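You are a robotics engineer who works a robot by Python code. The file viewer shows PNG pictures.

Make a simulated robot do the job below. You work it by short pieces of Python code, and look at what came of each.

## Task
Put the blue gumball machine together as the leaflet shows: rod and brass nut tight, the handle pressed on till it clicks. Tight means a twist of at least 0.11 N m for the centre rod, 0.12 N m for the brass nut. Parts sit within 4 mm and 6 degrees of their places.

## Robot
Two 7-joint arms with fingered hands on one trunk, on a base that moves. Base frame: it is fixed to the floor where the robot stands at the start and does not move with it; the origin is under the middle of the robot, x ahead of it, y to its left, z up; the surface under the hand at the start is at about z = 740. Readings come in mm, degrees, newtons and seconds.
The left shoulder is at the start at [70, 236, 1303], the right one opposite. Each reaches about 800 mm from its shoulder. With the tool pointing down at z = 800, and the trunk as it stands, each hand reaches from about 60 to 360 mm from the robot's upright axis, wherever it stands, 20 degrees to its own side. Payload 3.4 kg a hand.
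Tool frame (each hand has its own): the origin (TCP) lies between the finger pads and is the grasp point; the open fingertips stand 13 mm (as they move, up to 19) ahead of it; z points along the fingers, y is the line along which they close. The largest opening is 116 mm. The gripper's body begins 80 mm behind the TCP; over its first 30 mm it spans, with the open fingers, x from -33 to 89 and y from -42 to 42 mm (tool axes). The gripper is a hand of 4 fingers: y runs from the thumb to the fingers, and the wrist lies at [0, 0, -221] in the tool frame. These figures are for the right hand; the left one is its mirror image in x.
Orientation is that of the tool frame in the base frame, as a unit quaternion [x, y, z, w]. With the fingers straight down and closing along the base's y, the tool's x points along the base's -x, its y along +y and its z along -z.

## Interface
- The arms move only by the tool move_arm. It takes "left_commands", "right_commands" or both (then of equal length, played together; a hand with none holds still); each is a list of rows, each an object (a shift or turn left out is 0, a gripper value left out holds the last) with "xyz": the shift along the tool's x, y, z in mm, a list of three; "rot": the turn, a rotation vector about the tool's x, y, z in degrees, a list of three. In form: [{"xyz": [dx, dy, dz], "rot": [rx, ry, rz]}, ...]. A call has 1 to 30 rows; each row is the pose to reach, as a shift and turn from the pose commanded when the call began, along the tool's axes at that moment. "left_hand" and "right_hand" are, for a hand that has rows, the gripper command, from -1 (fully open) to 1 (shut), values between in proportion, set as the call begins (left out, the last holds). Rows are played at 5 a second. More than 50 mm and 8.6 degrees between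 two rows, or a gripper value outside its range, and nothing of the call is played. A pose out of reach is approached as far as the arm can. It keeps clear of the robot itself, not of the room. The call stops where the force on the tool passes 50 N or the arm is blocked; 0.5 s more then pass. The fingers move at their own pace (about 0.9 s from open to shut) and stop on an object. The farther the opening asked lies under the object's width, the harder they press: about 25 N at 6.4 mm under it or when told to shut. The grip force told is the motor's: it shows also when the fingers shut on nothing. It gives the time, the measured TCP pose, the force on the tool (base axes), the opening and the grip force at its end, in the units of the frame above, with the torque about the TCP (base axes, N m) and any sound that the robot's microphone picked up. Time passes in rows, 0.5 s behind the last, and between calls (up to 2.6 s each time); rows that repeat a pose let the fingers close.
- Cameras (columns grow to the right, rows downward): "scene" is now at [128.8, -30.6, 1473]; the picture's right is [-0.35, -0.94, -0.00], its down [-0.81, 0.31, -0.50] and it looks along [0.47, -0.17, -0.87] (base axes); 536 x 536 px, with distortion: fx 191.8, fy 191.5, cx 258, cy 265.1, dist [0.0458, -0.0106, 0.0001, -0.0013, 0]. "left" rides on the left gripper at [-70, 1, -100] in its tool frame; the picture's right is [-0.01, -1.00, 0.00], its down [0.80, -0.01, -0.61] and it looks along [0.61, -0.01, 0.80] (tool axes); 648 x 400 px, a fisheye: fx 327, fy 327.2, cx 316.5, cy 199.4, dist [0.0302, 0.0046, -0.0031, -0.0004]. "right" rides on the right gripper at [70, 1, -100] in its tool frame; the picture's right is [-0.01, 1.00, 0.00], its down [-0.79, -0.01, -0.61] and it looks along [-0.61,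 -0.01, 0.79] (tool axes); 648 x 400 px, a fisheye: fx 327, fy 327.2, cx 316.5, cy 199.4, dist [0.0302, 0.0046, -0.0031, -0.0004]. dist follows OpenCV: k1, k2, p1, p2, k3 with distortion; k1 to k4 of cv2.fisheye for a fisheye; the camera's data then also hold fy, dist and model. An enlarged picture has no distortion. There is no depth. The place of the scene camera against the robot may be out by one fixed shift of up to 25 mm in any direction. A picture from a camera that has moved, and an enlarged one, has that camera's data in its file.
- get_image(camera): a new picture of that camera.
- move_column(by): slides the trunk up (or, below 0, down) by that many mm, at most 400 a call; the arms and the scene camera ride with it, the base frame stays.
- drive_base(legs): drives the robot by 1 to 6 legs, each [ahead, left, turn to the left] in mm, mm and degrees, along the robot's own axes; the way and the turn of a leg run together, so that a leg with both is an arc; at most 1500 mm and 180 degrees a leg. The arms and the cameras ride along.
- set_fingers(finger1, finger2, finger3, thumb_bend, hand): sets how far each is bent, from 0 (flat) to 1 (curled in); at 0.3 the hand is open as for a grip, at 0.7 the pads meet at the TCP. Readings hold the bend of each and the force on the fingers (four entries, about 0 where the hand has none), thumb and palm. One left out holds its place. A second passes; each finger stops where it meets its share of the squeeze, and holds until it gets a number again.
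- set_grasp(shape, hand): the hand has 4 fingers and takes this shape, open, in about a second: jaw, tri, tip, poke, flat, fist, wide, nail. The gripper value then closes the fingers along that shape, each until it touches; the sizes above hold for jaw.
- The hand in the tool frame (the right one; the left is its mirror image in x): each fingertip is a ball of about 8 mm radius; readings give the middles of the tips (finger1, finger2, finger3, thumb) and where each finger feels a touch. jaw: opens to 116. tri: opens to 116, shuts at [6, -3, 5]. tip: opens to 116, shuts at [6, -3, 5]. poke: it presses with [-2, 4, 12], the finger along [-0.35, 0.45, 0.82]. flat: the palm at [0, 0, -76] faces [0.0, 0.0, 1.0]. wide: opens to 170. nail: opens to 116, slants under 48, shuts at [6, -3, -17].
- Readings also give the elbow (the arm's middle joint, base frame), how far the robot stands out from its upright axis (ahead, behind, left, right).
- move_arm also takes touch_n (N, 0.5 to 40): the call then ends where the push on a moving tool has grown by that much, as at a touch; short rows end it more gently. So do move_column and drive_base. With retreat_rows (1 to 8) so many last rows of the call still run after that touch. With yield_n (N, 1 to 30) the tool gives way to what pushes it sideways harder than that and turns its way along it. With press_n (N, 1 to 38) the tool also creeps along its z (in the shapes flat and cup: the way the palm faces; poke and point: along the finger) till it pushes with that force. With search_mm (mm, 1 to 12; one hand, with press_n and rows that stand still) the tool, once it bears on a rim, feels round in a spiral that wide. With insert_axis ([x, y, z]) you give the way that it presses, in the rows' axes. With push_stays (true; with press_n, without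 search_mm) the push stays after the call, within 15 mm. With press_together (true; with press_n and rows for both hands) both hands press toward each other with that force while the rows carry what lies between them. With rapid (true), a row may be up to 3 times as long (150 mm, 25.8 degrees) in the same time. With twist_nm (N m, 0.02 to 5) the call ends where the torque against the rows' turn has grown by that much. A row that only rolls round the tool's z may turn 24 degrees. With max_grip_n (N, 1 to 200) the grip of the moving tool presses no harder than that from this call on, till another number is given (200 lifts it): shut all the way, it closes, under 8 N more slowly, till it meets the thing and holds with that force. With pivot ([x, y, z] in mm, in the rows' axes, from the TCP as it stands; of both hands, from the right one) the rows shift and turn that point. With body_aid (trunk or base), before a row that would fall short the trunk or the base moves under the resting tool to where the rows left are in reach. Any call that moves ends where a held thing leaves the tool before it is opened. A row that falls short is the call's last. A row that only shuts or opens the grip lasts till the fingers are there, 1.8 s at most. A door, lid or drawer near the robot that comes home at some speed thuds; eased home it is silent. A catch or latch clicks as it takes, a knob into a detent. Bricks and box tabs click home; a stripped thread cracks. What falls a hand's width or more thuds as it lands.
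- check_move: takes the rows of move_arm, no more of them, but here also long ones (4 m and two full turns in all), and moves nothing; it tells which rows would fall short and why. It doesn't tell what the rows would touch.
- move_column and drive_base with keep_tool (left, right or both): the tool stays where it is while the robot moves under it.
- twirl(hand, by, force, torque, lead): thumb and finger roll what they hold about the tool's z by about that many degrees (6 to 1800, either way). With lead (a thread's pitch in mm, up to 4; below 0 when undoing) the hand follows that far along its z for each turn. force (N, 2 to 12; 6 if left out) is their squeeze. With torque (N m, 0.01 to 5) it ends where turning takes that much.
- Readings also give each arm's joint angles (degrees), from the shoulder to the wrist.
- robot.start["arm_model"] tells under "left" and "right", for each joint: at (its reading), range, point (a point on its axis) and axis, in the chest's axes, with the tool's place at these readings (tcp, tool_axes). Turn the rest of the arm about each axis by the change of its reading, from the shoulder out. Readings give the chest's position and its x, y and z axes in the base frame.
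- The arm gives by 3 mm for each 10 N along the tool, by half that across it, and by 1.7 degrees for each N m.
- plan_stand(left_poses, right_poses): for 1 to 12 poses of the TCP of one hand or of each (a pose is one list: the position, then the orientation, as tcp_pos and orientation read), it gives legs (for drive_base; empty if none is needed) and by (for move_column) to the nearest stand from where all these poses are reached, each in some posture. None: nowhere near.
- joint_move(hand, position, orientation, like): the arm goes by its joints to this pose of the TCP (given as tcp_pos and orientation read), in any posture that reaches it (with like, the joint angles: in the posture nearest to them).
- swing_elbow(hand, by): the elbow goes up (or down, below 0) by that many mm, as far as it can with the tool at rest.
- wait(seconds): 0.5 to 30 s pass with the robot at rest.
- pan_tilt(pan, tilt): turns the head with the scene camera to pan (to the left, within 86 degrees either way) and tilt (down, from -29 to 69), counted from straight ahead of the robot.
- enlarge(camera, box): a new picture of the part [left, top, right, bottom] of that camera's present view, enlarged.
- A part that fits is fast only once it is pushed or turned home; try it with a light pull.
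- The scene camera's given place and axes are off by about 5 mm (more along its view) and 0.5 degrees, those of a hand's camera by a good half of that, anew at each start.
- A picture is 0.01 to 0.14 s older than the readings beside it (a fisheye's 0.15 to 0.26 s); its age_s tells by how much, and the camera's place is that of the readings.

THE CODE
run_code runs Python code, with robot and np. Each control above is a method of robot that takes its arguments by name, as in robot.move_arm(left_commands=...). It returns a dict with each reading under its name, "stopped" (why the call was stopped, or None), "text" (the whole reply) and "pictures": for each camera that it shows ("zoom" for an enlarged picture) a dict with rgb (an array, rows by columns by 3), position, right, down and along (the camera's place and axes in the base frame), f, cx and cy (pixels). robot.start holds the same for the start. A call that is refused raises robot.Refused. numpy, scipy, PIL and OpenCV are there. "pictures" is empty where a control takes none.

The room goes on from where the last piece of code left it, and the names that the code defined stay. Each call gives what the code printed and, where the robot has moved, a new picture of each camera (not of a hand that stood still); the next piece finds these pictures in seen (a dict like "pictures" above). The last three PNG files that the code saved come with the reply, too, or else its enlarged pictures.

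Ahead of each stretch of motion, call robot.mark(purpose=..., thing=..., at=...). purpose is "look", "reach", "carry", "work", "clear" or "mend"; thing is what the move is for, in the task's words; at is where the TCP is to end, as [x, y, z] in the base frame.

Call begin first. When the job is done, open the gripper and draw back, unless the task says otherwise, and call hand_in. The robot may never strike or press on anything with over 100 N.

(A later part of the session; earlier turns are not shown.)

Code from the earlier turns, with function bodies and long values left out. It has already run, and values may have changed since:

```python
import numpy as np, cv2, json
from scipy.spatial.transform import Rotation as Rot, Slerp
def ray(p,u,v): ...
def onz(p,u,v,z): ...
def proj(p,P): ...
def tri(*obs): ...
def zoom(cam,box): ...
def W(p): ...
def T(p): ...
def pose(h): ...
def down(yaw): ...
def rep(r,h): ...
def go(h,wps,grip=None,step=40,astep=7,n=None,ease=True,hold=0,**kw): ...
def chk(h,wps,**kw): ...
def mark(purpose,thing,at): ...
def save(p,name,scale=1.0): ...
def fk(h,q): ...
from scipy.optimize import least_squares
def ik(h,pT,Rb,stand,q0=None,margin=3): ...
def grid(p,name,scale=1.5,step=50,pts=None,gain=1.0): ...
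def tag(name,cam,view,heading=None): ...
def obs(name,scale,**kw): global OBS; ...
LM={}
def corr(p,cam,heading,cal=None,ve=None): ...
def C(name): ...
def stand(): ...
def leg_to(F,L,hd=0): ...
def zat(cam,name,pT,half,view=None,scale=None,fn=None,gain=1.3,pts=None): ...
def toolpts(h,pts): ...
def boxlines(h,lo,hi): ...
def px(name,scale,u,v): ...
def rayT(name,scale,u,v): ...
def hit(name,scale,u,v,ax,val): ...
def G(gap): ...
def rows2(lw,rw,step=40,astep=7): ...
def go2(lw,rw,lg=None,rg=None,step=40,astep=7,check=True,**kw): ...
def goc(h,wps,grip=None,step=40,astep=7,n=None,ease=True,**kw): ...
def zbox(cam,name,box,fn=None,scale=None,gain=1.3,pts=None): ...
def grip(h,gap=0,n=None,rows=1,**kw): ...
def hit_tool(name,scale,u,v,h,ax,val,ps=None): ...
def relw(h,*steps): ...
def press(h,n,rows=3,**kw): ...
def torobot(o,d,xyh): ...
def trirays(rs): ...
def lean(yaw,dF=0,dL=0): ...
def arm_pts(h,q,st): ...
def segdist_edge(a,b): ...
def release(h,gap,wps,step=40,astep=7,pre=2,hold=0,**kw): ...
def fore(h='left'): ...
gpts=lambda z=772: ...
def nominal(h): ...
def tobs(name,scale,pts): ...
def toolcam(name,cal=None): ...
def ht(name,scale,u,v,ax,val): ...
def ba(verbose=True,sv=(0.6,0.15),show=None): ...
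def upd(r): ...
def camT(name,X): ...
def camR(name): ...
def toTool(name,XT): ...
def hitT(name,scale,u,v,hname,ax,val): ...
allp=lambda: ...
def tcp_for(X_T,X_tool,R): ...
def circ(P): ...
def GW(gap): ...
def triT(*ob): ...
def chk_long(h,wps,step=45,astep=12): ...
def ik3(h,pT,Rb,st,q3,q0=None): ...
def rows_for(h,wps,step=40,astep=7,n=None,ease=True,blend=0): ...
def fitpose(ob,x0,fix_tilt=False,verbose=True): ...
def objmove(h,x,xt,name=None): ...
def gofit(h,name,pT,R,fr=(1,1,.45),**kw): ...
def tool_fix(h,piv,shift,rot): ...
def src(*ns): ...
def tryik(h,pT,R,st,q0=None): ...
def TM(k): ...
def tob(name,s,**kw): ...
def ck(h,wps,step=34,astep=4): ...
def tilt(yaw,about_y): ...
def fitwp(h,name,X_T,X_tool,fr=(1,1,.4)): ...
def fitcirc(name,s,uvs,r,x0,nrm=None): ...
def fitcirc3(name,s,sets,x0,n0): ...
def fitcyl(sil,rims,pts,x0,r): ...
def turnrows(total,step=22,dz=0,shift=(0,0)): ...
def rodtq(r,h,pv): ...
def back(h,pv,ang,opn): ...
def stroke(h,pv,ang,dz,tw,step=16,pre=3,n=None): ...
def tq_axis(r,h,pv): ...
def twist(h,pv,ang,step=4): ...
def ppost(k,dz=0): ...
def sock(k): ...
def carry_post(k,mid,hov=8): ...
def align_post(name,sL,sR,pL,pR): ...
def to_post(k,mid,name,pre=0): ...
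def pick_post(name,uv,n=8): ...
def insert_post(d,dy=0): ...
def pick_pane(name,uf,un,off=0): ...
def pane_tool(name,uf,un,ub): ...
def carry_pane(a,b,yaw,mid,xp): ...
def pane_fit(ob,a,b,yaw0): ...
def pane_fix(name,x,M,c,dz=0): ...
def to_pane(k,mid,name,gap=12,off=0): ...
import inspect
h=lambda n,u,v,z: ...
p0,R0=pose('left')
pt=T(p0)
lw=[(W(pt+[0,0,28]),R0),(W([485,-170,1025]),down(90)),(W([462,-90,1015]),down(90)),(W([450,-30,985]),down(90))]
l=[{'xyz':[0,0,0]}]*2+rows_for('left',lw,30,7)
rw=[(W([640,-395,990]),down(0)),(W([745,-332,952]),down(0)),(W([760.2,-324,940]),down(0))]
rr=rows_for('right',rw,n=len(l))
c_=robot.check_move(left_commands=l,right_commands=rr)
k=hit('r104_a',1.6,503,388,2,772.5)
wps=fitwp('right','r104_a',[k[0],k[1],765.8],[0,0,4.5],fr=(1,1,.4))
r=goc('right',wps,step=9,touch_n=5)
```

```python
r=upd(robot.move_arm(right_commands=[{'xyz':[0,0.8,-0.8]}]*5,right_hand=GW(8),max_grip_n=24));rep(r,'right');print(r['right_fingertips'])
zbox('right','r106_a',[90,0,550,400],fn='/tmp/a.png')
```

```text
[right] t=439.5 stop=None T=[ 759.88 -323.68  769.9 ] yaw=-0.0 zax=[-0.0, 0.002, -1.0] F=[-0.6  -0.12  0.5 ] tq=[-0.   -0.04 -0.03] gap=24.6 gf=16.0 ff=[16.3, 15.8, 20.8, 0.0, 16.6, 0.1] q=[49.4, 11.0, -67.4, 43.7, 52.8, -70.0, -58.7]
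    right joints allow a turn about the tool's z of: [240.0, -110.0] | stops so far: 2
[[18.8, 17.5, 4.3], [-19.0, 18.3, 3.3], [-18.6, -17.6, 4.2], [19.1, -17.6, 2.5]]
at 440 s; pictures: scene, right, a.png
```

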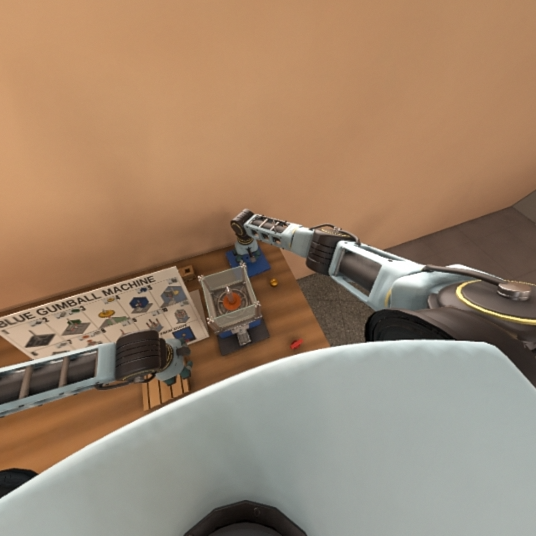

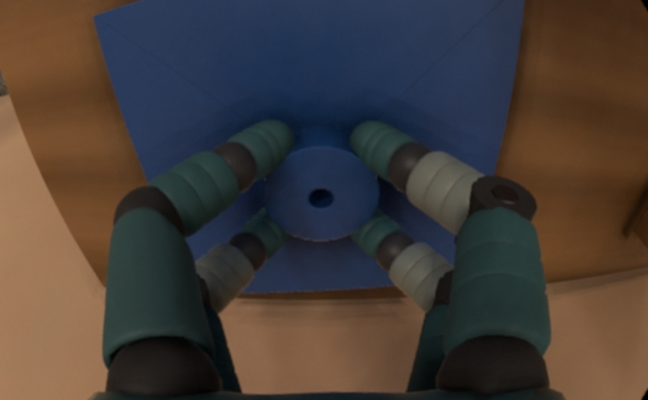

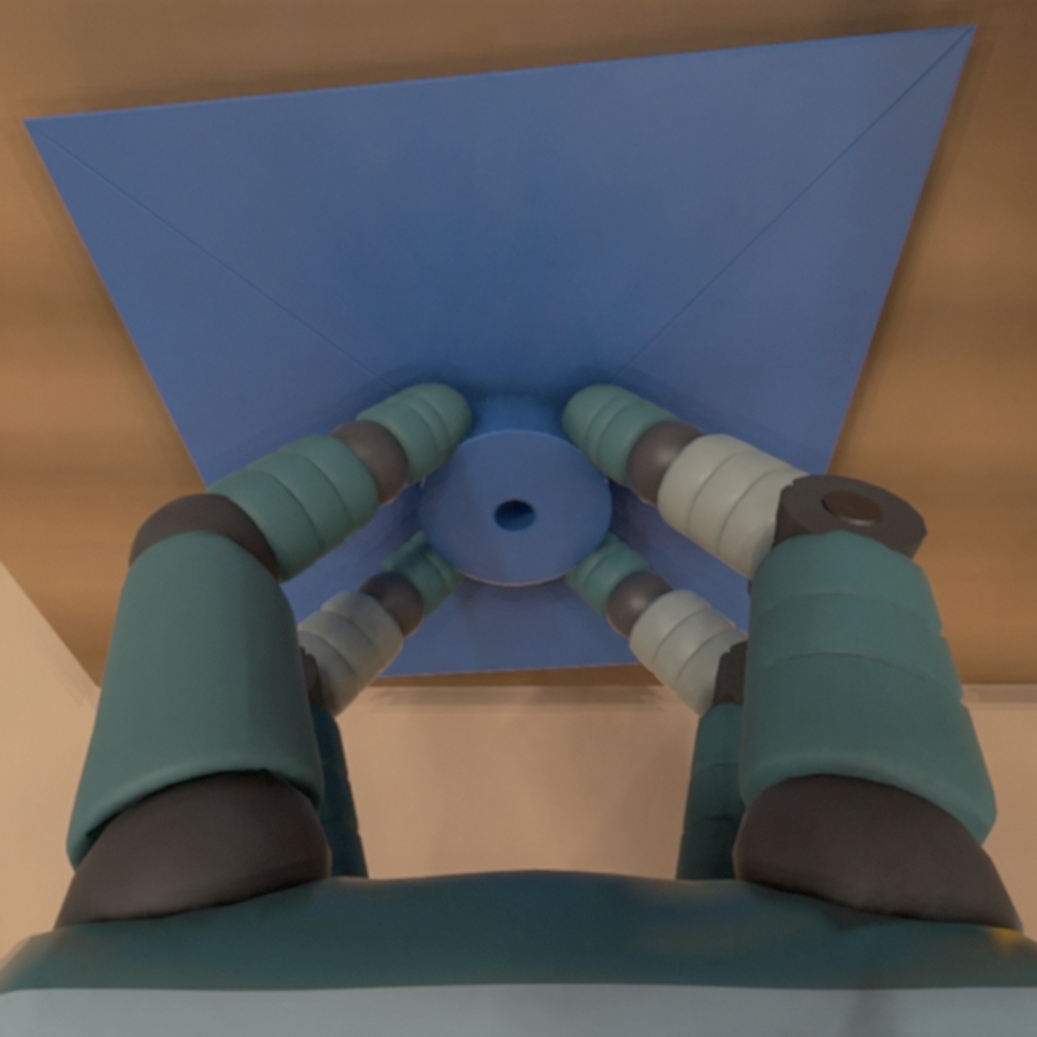

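```python
mark('carry','lid',W([557.6,-210,1000]))
r=upd(robot.move_column(by=122));rep(r,'right');print(stand(),r['right_fingertips'])
zbox('right','r107_a',[90,0,550,400],fn='/tmp/a.png')
zat('scene','s107_a',[700,-290,900],50,fn='/tmp/b.png')
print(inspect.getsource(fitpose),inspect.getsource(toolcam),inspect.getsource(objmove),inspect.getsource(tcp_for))
```

```text
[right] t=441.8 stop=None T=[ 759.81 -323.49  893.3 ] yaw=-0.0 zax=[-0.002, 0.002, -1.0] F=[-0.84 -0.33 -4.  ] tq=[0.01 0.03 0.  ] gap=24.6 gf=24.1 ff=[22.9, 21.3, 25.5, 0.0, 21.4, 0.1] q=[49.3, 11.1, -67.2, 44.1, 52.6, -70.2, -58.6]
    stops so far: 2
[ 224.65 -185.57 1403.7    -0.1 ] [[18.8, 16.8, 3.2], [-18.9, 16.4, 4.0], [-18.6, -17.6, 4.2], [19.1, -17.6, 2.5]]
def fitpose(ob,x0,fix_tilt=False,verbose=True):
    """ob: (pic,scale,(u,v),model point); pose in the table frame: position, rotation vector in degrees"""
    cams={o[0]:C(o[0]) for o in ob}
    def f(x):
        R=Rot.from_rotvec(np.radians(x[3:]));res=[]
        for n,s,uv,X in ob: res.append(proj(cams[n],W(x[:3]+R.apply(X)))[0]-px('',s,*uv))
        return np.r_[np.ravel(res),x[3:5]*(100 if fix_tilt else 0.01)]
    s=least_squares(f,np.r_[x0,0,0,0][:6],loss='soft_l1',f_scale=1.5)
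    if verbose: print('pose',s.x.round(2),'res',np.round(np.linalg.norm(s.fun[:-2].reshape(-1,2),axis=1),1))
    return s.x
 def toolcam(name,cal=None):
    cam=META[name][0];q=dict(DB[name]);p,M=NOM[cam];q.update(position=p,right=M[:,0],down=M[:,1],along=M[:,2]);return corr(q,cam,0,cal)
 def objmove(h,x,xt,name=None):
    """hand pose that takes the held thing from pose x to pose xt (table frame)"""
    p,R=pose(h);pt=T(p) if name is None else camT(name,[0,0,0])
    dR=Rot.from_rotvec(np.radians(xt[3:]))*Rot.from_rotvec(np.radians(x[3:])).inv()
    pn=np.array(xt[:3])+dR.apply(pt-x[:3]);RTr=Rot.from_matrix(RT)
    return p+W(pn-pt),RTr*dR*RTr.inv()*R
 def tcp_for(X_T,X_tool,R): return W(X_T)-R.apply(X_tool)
at 442 s; pictures: scene, right, left, a.png, b.png
```

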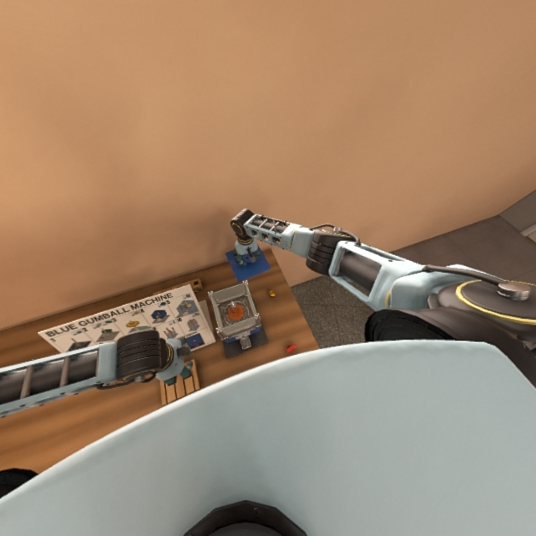

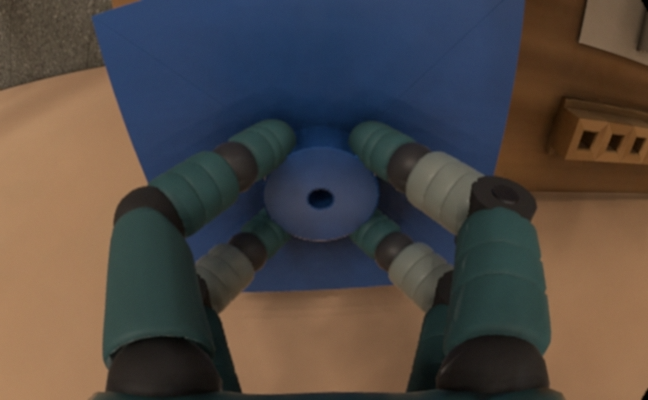

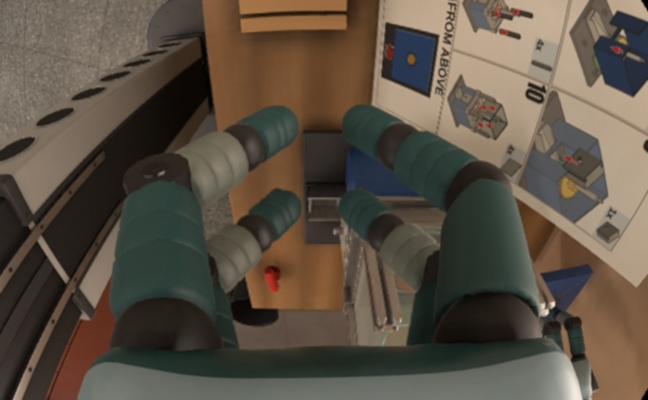

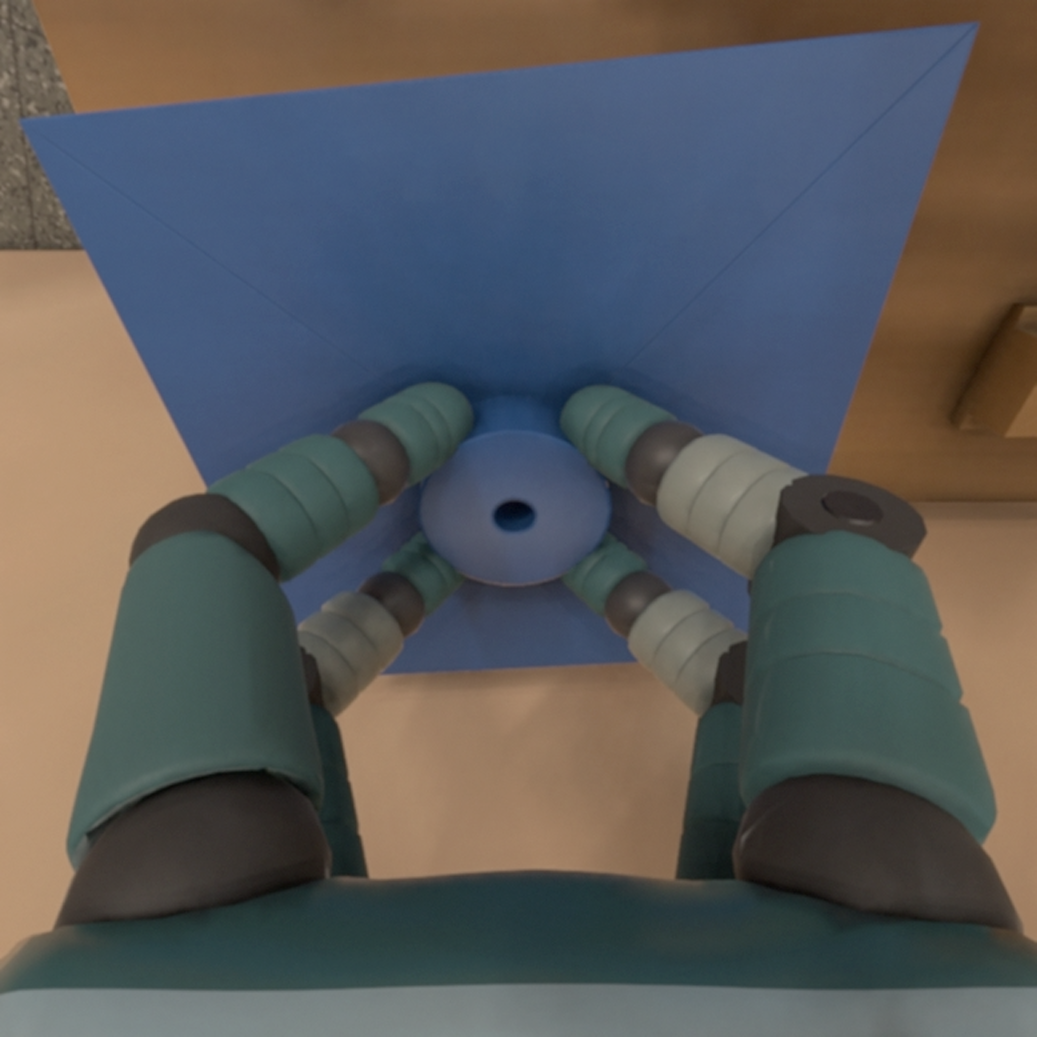

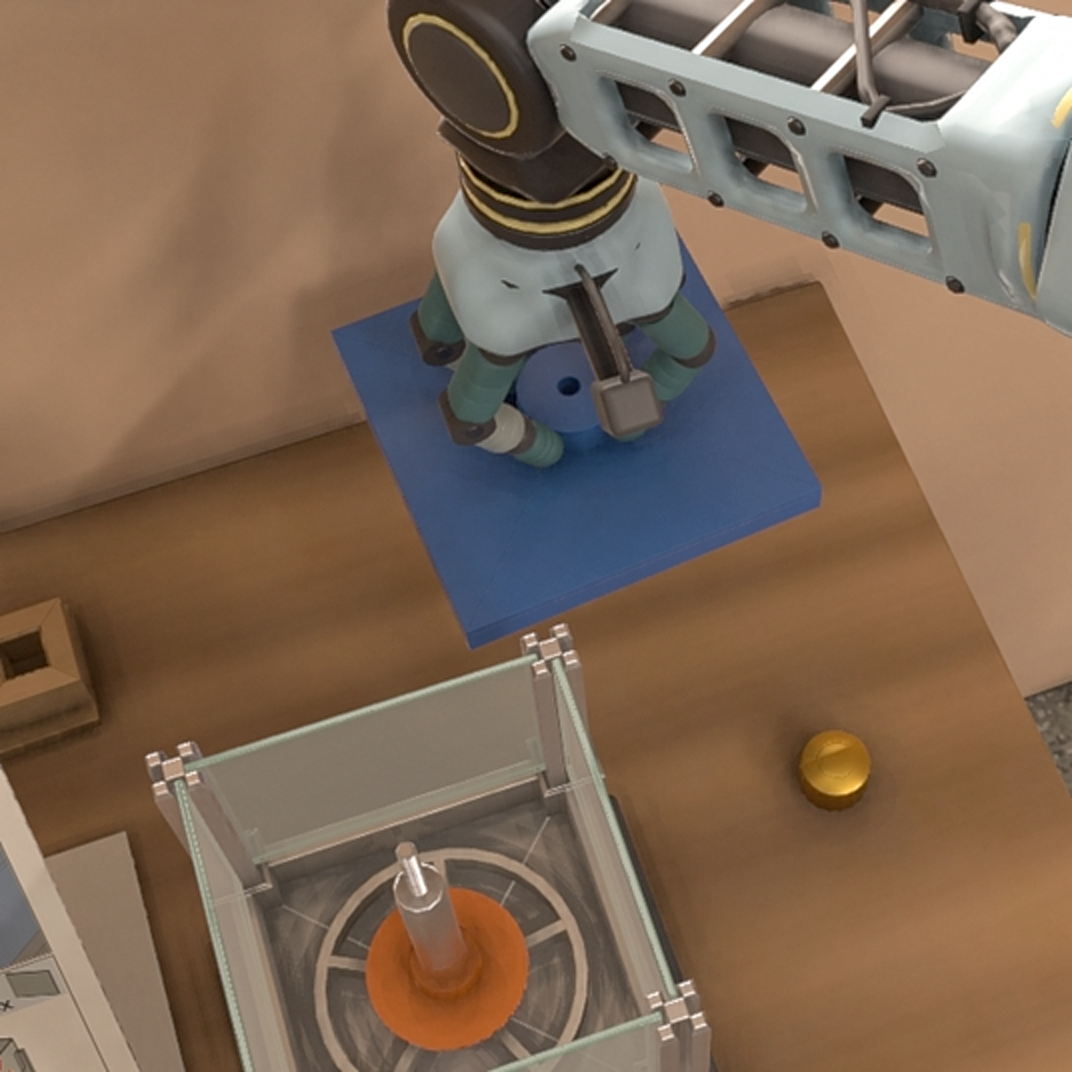

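```python
def lid_tool(name,nr,nl,hole,far):
    cam=toolcam(name)
    def f(x):
        R=Rot.from_rotvec(np.radians(x[3:]))
        P=[x[:3]+R.apply(v) for v in([75,-75,0],[75,75,0],[0,0,-16.2])]
        res=list(np.ravel([proj(cam,p_)[0]-px('',1.6,*uv) for p_,uv in zip(P,(nr,nl,hole))]))
        a,b=[proj(cam,x[:3]+R.apply(v))[0] for v in([-75,-75,0],[-75,75,0])];n=np.array([-(b-a)[1],(b-a)[0]]);n/=np.linalg.norm(n)
        return np.array(res+[(np.array(px('',1.6,*uv))-a)@n for uv in far])
    s=least_squares(f,[0,0,13,0,0,0]);print('lid in tool',s.x.round(2),np.abs(s.fun).max().round(2));return s.x
x0=lid_tool('r106_a',(23,121),(975,24),(514,515),[(385,677),(635,664)])
xl=lid_tool('r107_a',(21,120),(978,22),(514,515),[(385,674),(635,661)])
v=[LM['lid_fl']-LM['lid_nl'],LM['lid_fr']-LM['lid_nr']];print([np.degrees(np.arctan2(a[1],a[0])).round(2) for a in v],[np.linalg.norm(a).round(1) for a in v])
P4=np.array([LM['Q'+k] for k in('FL','FR','NR','NL')]);print('posts centre',P4.mean(0).round(2),'yaw',np.degrees(np.arctan2(*((P4[0]+P4[1]-P4[2]-P4[3])[1::-1]))).round(2),np.degrees(np.arctan2(*((P4[0]+P4[3]-P4[2]-P4[1])[1::-1]))).round(2)-90)
```

```text
lid in tool [-0.04 -0.63 12.61 -0.06 -0.22 -4.32] 0.72
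lid in tool [ 0.09 -0.62 12.88 -0.12  0.36 -4.33] 0.32
[np.float64(3.55), np.float64(3.35)] [np.float64(149.5), np.float64(150.0)]
posts centre [ 557.74 -209.8   978.53] yaw -0.84 -0.8400000000000034
at 442 s; pictures: none, as the robot has not moved
```

```python
obs('s107_a',2,QFL=(174,769),QFR=(550,649),QNR=(679,1011),rod_top=(406,849),nut_top=(835,763))
ba(sv=(1.1,0.15),verbose=False)
xs=fitpose([('s107_a',2,(467,634),[-75,75,0]),('s107_a',2,(820,491),[-75,-75,0]),('s107_a',2,(332,331),[75,75,0]),('s107_a',2,(568,386),[0,0,16.2])],[760,-324,880],fix_tilt=True)
xh=fitpose([('r107_a',1.6,(978,22),[-75,75,0]),('r107_a',1.6,(21,120),[-75,-75,0]),('r107_a',1.6,(514,515),[0,0,16.2])],[760,-324,880],fix_tilt=True)
print(camT('r107_a',[0,0,0]))
```

```text
pose [ 761.12 -323.36  876.95    0.     -0.      4.22] res [0.5 0.6 0.1 1. ]
pose [ 759.77 -323.73  880.18    0.      0.      4.4 ] res [0.5 0.4 1.1]
[ 759.95 -323.26  892.52]
at 442 s; pictures: none, as the robot has not moved
```

```python
R1=down(-5.15)
pe=tcp_for([557.6,-209.9,1027],xl[:3],R1)
mark('carry','lid',pe-[0,0,42])
wps=[(W([750,-320,985]),down(-1)),(W([705,-293,1048]),down(-2.5)),(W([625,-248,1057]),down(-4)),(pe+W([6,-3,15]),R1),(pe,R1)]
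r=goc('right',wps,step=30,hold=2)
zbox('right','r108_a',[90,0,550,400],fn='/tmp/a.png')
zat('scene','s108_a',[530,-210,980],52,fn='/tmp/b.png')
zbox('left','l108_a',[330,230,560,400],fn='/tmp/c.png')
```

```text
[right] t=445.5 stop=None T=[ 557.24 -207.24 1040.7 ] yaw=-4.9 zax=[0.008, -0.003, -1.0] F=[-0.12 -0.8  -3.2 ] tq=[-0.02  0.    0.  ] gap=24.9 gf=23.7 ff=[24.4, 23.1, 27.7, 0.0, 23.1, 0.1] q=[42.1, 21.6, -71.9, 112.9, 47.2, -102.9, -6.0]
    right joints allow a turn about the tool's z of: [190.0, -180.0] | stops so far: 2
at 445 s; pictures: scene, right, a.png, b.png, c.png
```

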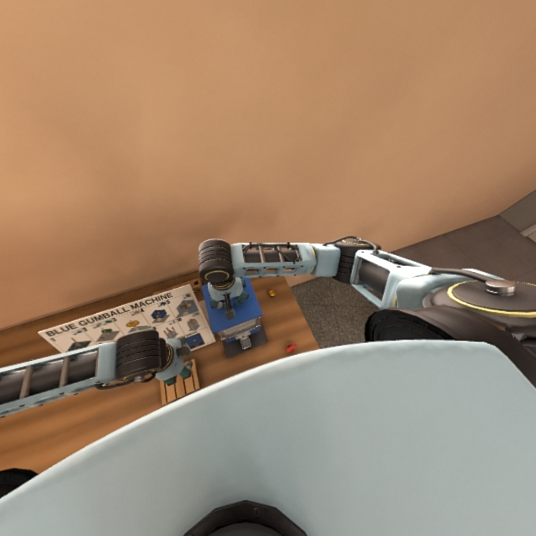

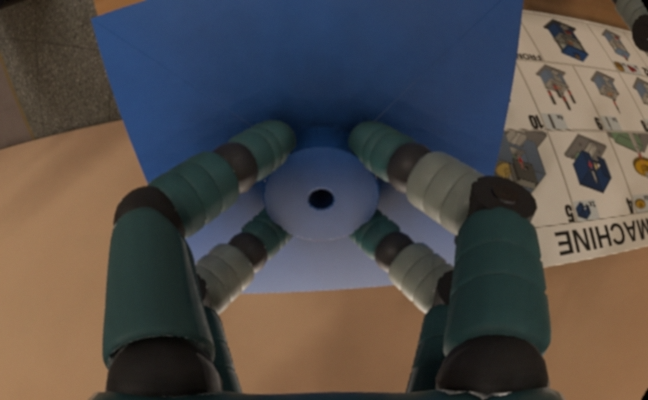

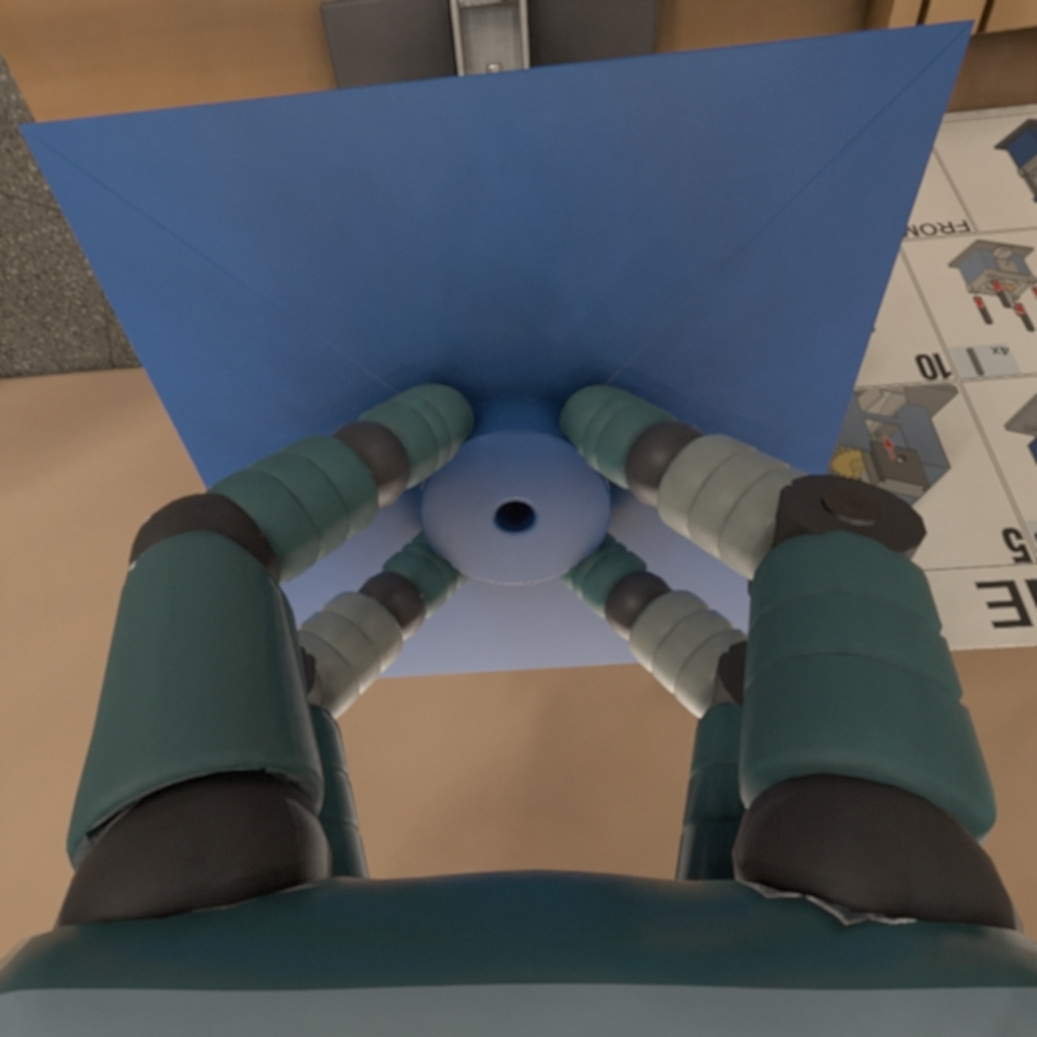

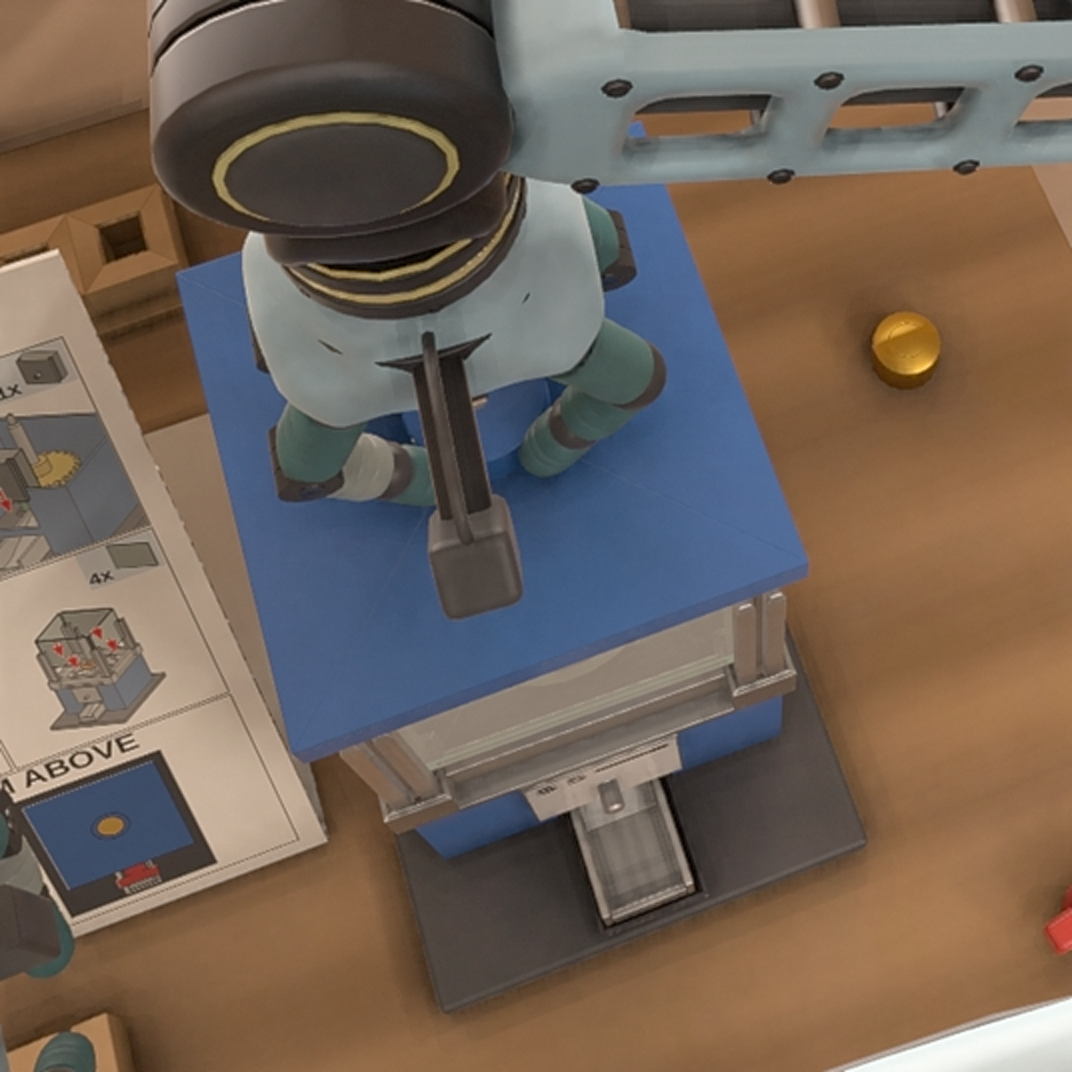

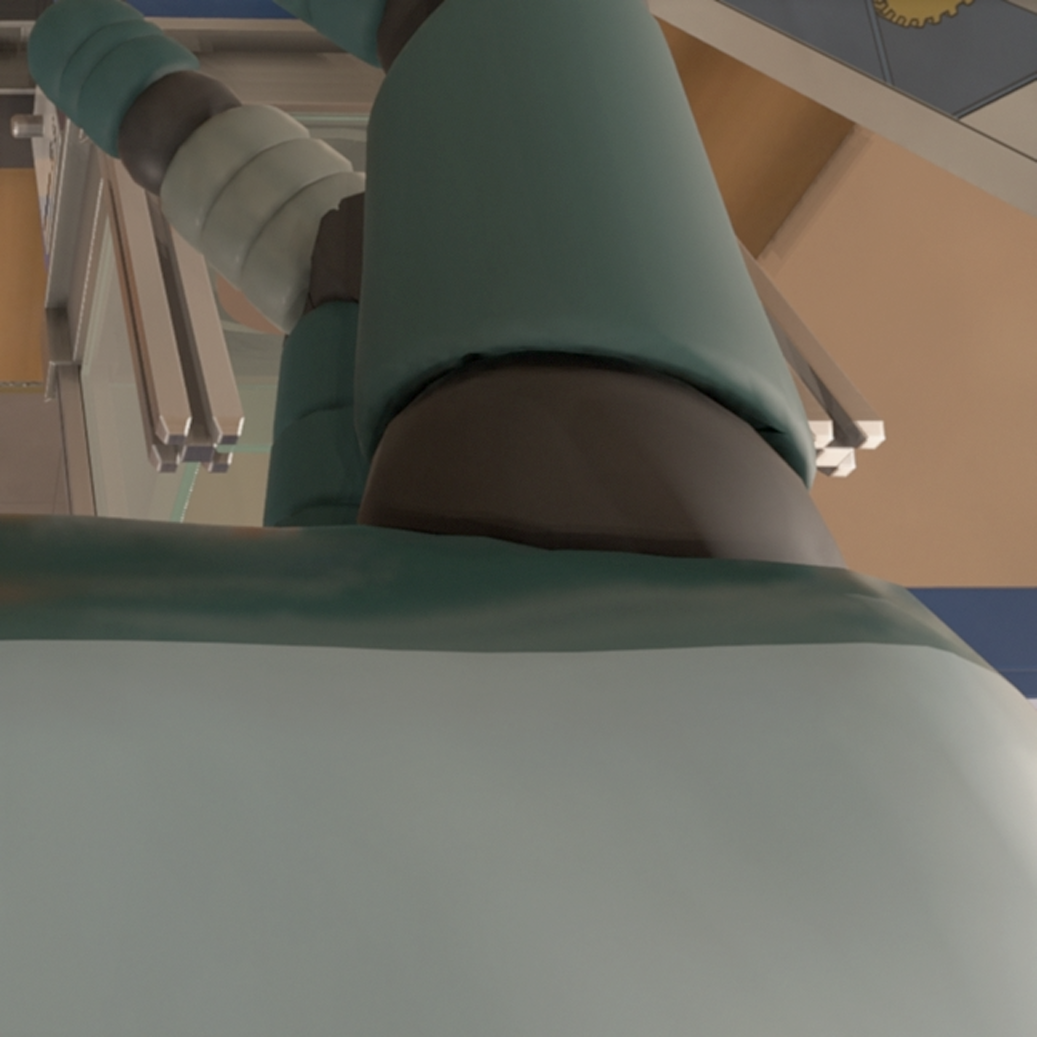

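```python
for k in ['pl_nl','pl_nr','SNL_nl','SNR_nr','SNR_nl','SNL_nr']:
    print(k,LM[k].round(1),(proj(C('s108_a'),W(LM[k]))[0]*2).round(0),(proj(C('r108_a'),W(LM[k]))[0]*1.6).round(0))
zat('scene','s108_b',[483,-285,950],20,fn='/tmp/a.png')
zat('scene','s108_c',[483,-137,950],20,fn='/tmp/b.png')
```

```text
pl_nl [ 437.5 -123.5  751.4] [ 442. 1010.] [656. -33.]
pl_nr [ 436.5 -297.   751.5] [866. 844.] [320.   6.]
SNL_nl [ 485.7 -135.2  880.8] [384. 821.] [691.  84.]
SNR_nr [ 482.9 -282.3  881.4] [795. 673.] [300. 119.]
SNR_nl [ 483.4 -259.3  881.5] [733. 695.] [360. 114.]
SNL_nr [ 485.  -158.1  881.1] [450. 798.] [629.  89.]
at 445 s; pictures: a.png, b.png
```

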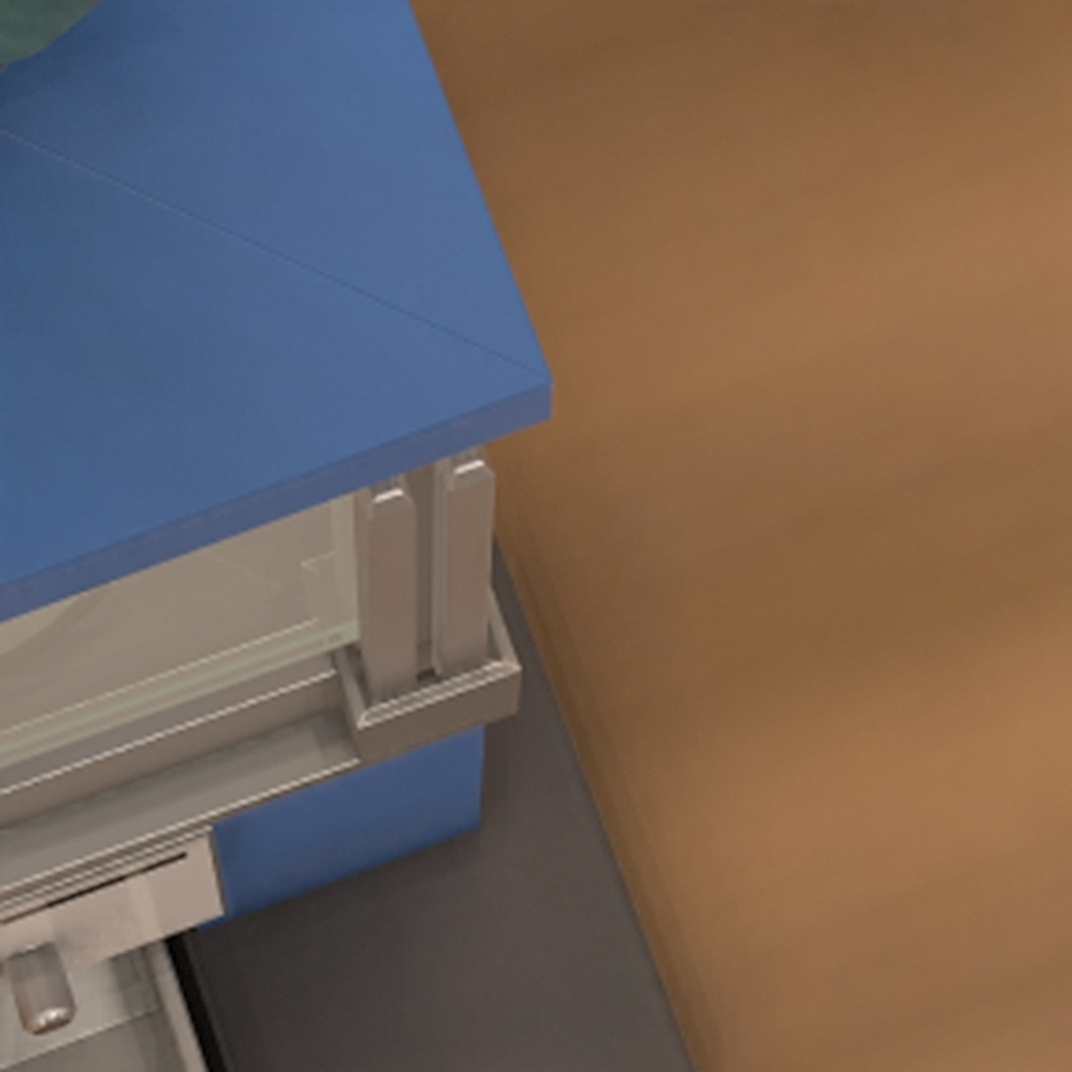

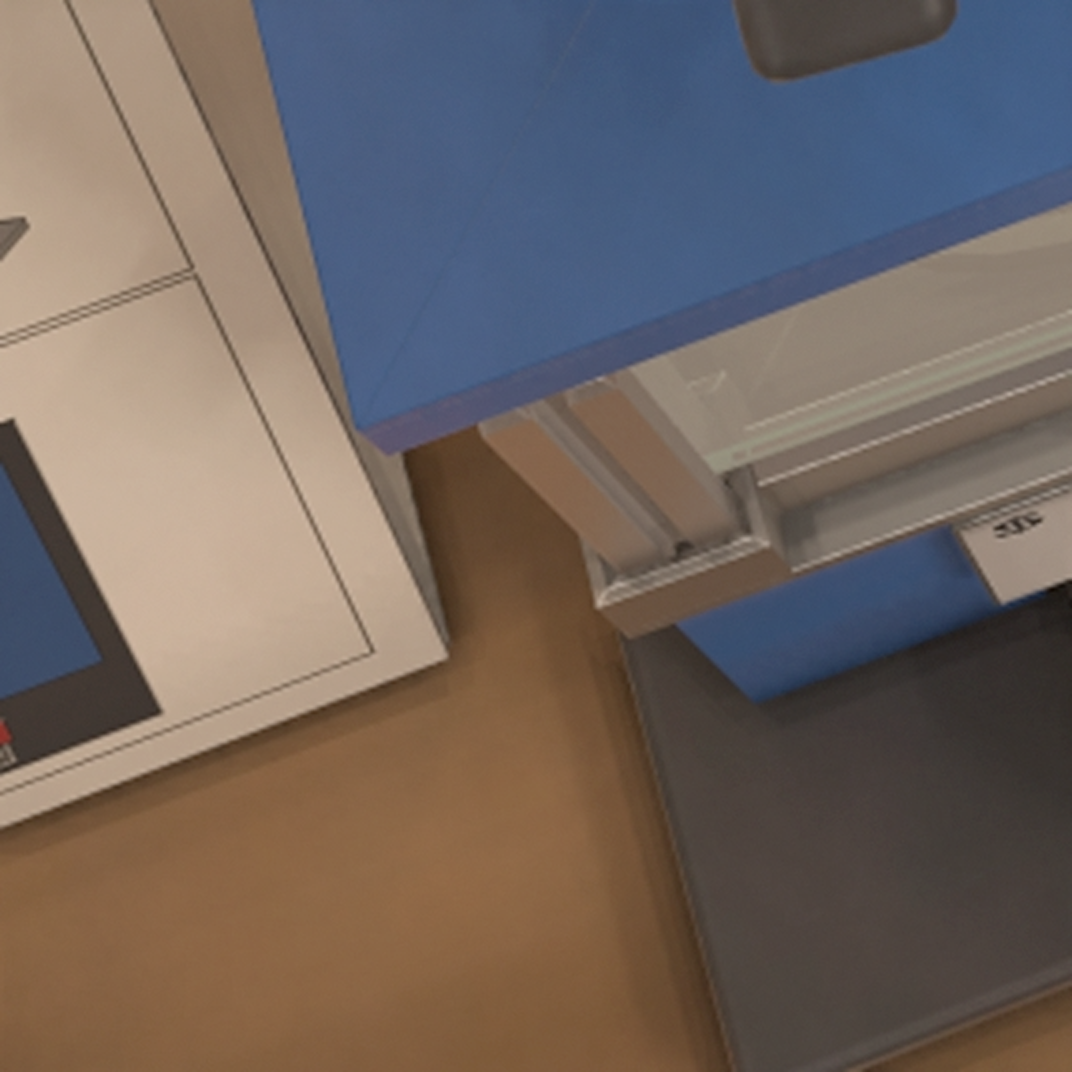

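```python
obs('s108_a',2,pl_nl=(445,1010),pl_nr=(866,843),nut_top=(907,343))
obs('s108_b',2,SNR_nr=(521,668),SNR_nl=(360,728))
obs('s108_c',2,SNL_nl=(597,607),SNL_nr=(770,544))
obs('r108_a',1.6,pl_nr=(322,4))
ba(sv=(1.1,0.15),verbose=False)
obS=[('s108_c',2,(357,430),[-75,75,0]),('s108_b',2,(552,379),[-75,-75,0]),('s108_a',2,(177,273),[75,75,0]),('s108_a',2,(642,121),[75,-75,0])]
xs=fitpose(obS,[557,-210,1027],fix_tilt=True)
xs2=fitpose(obS,[557,-210,1027])
obH=[('r108_a',1.6,(973,20),[-75,75,0]),('r108_a',1.6,(19,125),[-75,-75,0]),('r108_a',1.6,(515,516),[0,0,16.2])]
xh=fitpose(obH,[557,-210,1027])
xa=fitpose(obS+obH,[557,-210,1027])
xl=lid_tool('r108_a',(19,125),(973,20),(515,516),[(385,677),(635,664)])
print(camT('r108_a',[0,0,0]),camT('r108_a',xl[:3]),LM['rod_top'])
```

```text
pose [ 557.37 -207.97 1027.85   -0.      0.     -0.01] res [0.6 0.7 1.  1. ]
pose [ 557.32 -208.02 1028.01   -1.08    0.05   -0.23] res [0.2 0.3 0.4 0.5]
pose [ 556.74 -208.74 1026.64   -0.52    0.     -0.24] res [0. 0. 0.]
pose [ 557.13 -208.19 1027.33   -1.06   -0.21   -0.29] res [1.8 2.7 0.8 0.3 2.5 1.4 2.8]
lid in tool [-0.07 -0.64 12.45  0.19 -0.08 -4.68] 0.54
[ 556.64 -208.11 1039.53] [ 556.72 -208.8  1027.07] [ 557.61 -209.95 1011.93]
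at 445 s; pictures: none, as the robot has not moved
```

```python
x=np.array([557.1,-208.4,1027.3,-0.7,-0.1,-0.25]);xt=np.array([557.6,-209.9,1027.3,0,0,-0.84])
p1,R1=objmove('right',x,xt,'r108_a')
mark('carry','lid',p1-[0,0,43])
r=go('right',[(p1+[0,0,-1],R1),(p1+[0,0,-2],R1),(p1+[0,0,-48],R1)],step=3.2,touch_n=4,ease=False)
zbox('right','r109_a',[90,0,550,400],fn='/tmp/a.png')
zat('scene','s109_a',[530,-210,980],52,fn='/tmp/b.png')
```

```text
[right] t=449.4 stop=stopped in row 16 (right hand): the force on the tool changed by as much as was asked; the commanded pose now lies on the row's line, as far along as the tool got T=[ 557.57 -210.01  995.4 ] yaw=-5.8 zax=[0.005, 0.011, -1.0] F=[ 0.53  0.85 -3.6 ] tq=[-0.07  0.02  0.03] gap=24.5 gf=23.4 ff=[24.6, 24.0, 28.9, 0.0, 24.4, 0.1] q=[38.9, 22.7, -74.3, 108.6, 43.6, -96.1, -8.0]
    right joints allow a turn about the tool's z of: [210.0, -180.0] | stops so far: 2 | stopped in row 16 (right hand): the force on the tool changed by as much as was asked; the commanded pose now lies on the row's line, as far along as the tool got
at 449 s; pictures: scene, right, a.png, b.png
```

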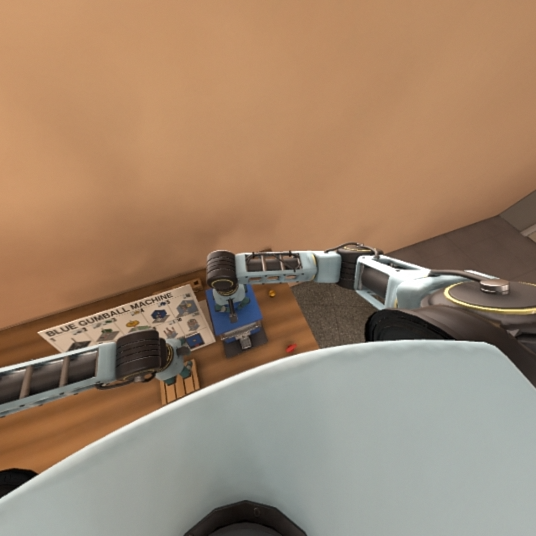

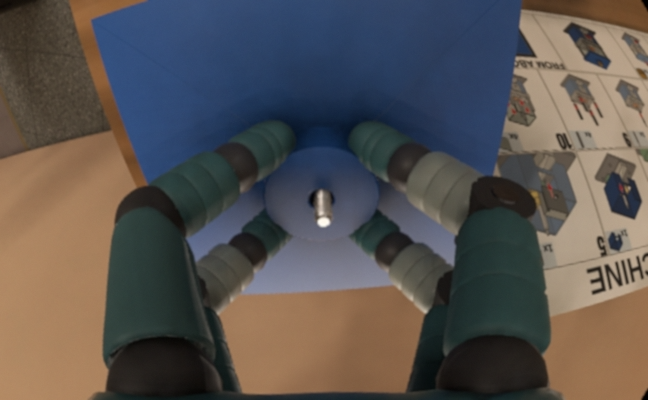

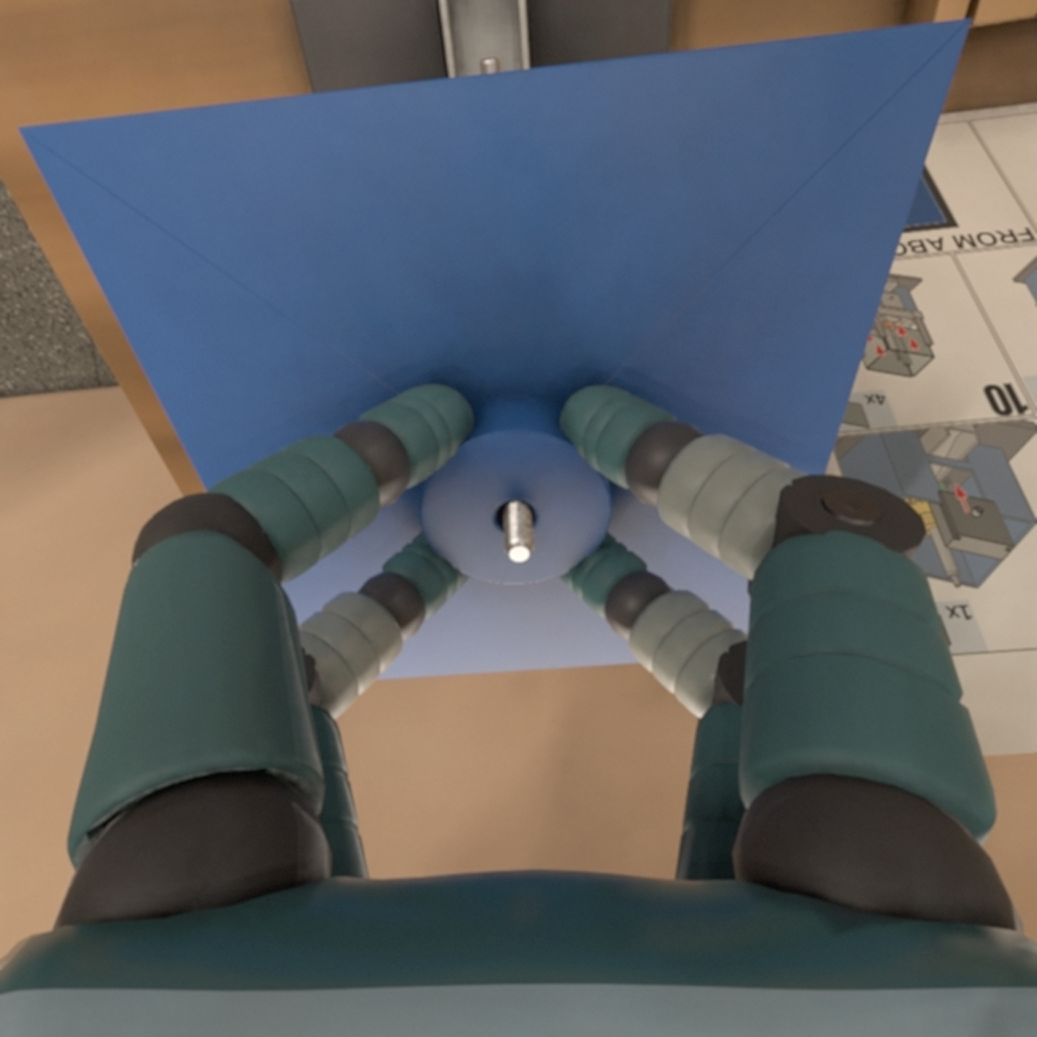

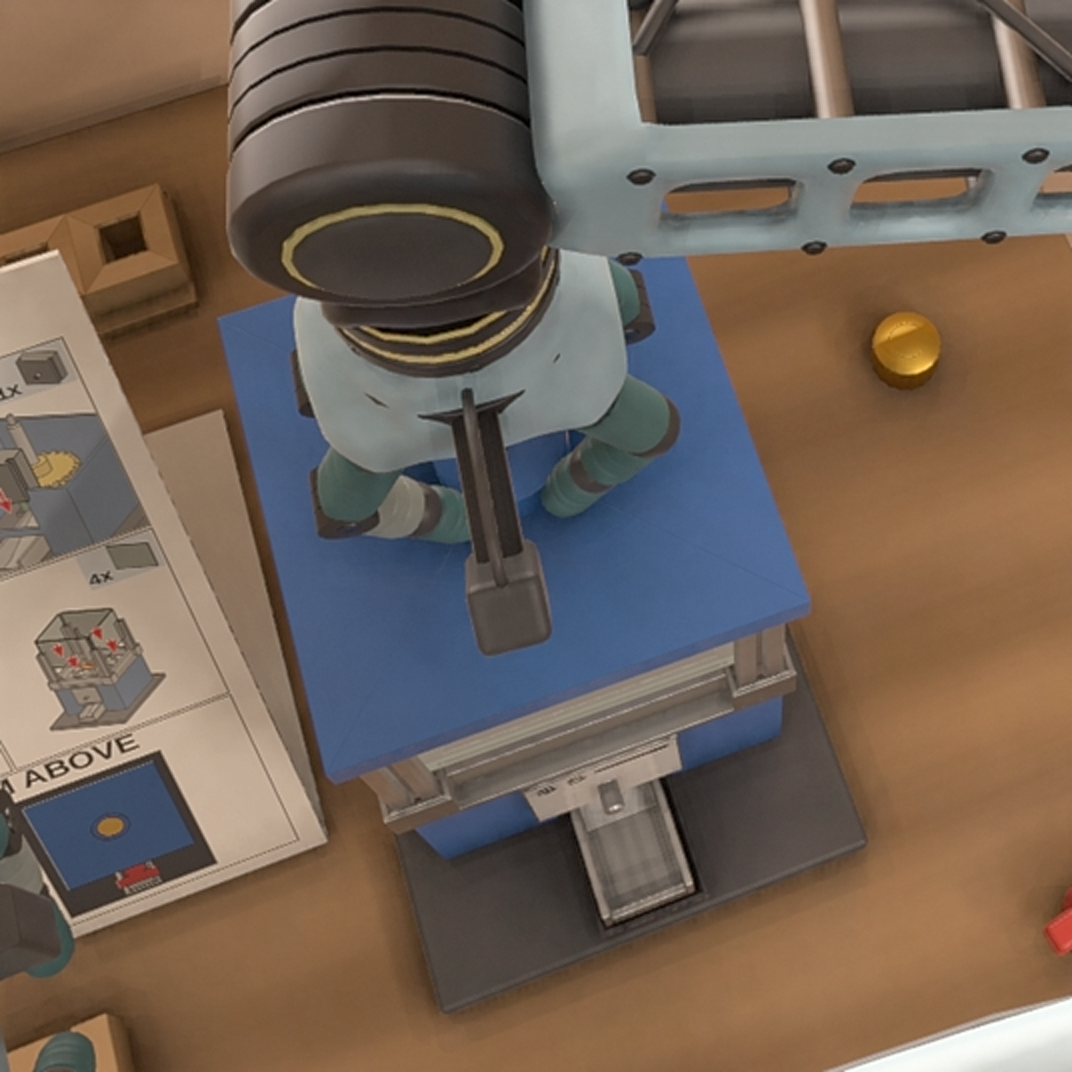

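```python
def releaseW(h,gap,wps,step=40,astep=7,pre=2,hold=0,**kw):
    rows=[{'xyz':[0,0,0]}]*pre+rows_for(h,wps,step,astep);rows+=[rows[-1]]*hold
    c=robot.check_move(**{h+'_commands':rows})
    if 'every row is in reach' not in c['text']: print(c['text']);raise RuntimeError('out of reach')
    r=upd(robot.move_arm(**{h+'_commands':rows,h+'_hand':GW(gap)},**kw));rep(r,h);return r
p0,R0=pose('right');pt=T(p0)
mark('reach','brass nut',W([623,-390.7,757]))
wps=[(W(pt+[0,0,33]),R0),(W([572,-280,1036]),down(12)),(W([606,-376,1012]),down(36)),(W([622,-392,915]),down(62)),(W([623,-391,830]),down(86)),(W([623,-390.7,797]),down(90))]
r=releaseW('right',38,wps,step=38,astep=8,hold=1)
zbox('right','r110_a',[170,20,470,320],fn='/tmp/a.png')
zat('scene','s110_a',[545,-210,980],45,fn='/tmp/b.png')
zat('scene','s110_b',[557.6,-210,1003],10,fn='/tmp/c.png')
```

```text
[right] t=454.9 stop=None T=[ 621.46 -392.03  796.3 ] yaw=90.0 zax=[-0.002, -0.003, -1.0] F=[-0.22  0.02  0.2 ] tq=[ 0.   -0.01  0.  ] gap=37.5 gf=0.1 ff=[0.0, 0.0, 0.0, 0.0, 0.0, 0.1] q=[37.9, 32.9, -85.5, 69.5, 52.9, -54.1, -132.6]
    right joints allow a turn about the tool's z of: [350.0, -40.0] | stops so far: 2
at 455 s; pictures: scene, right, a.png, b.png, c.png
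```

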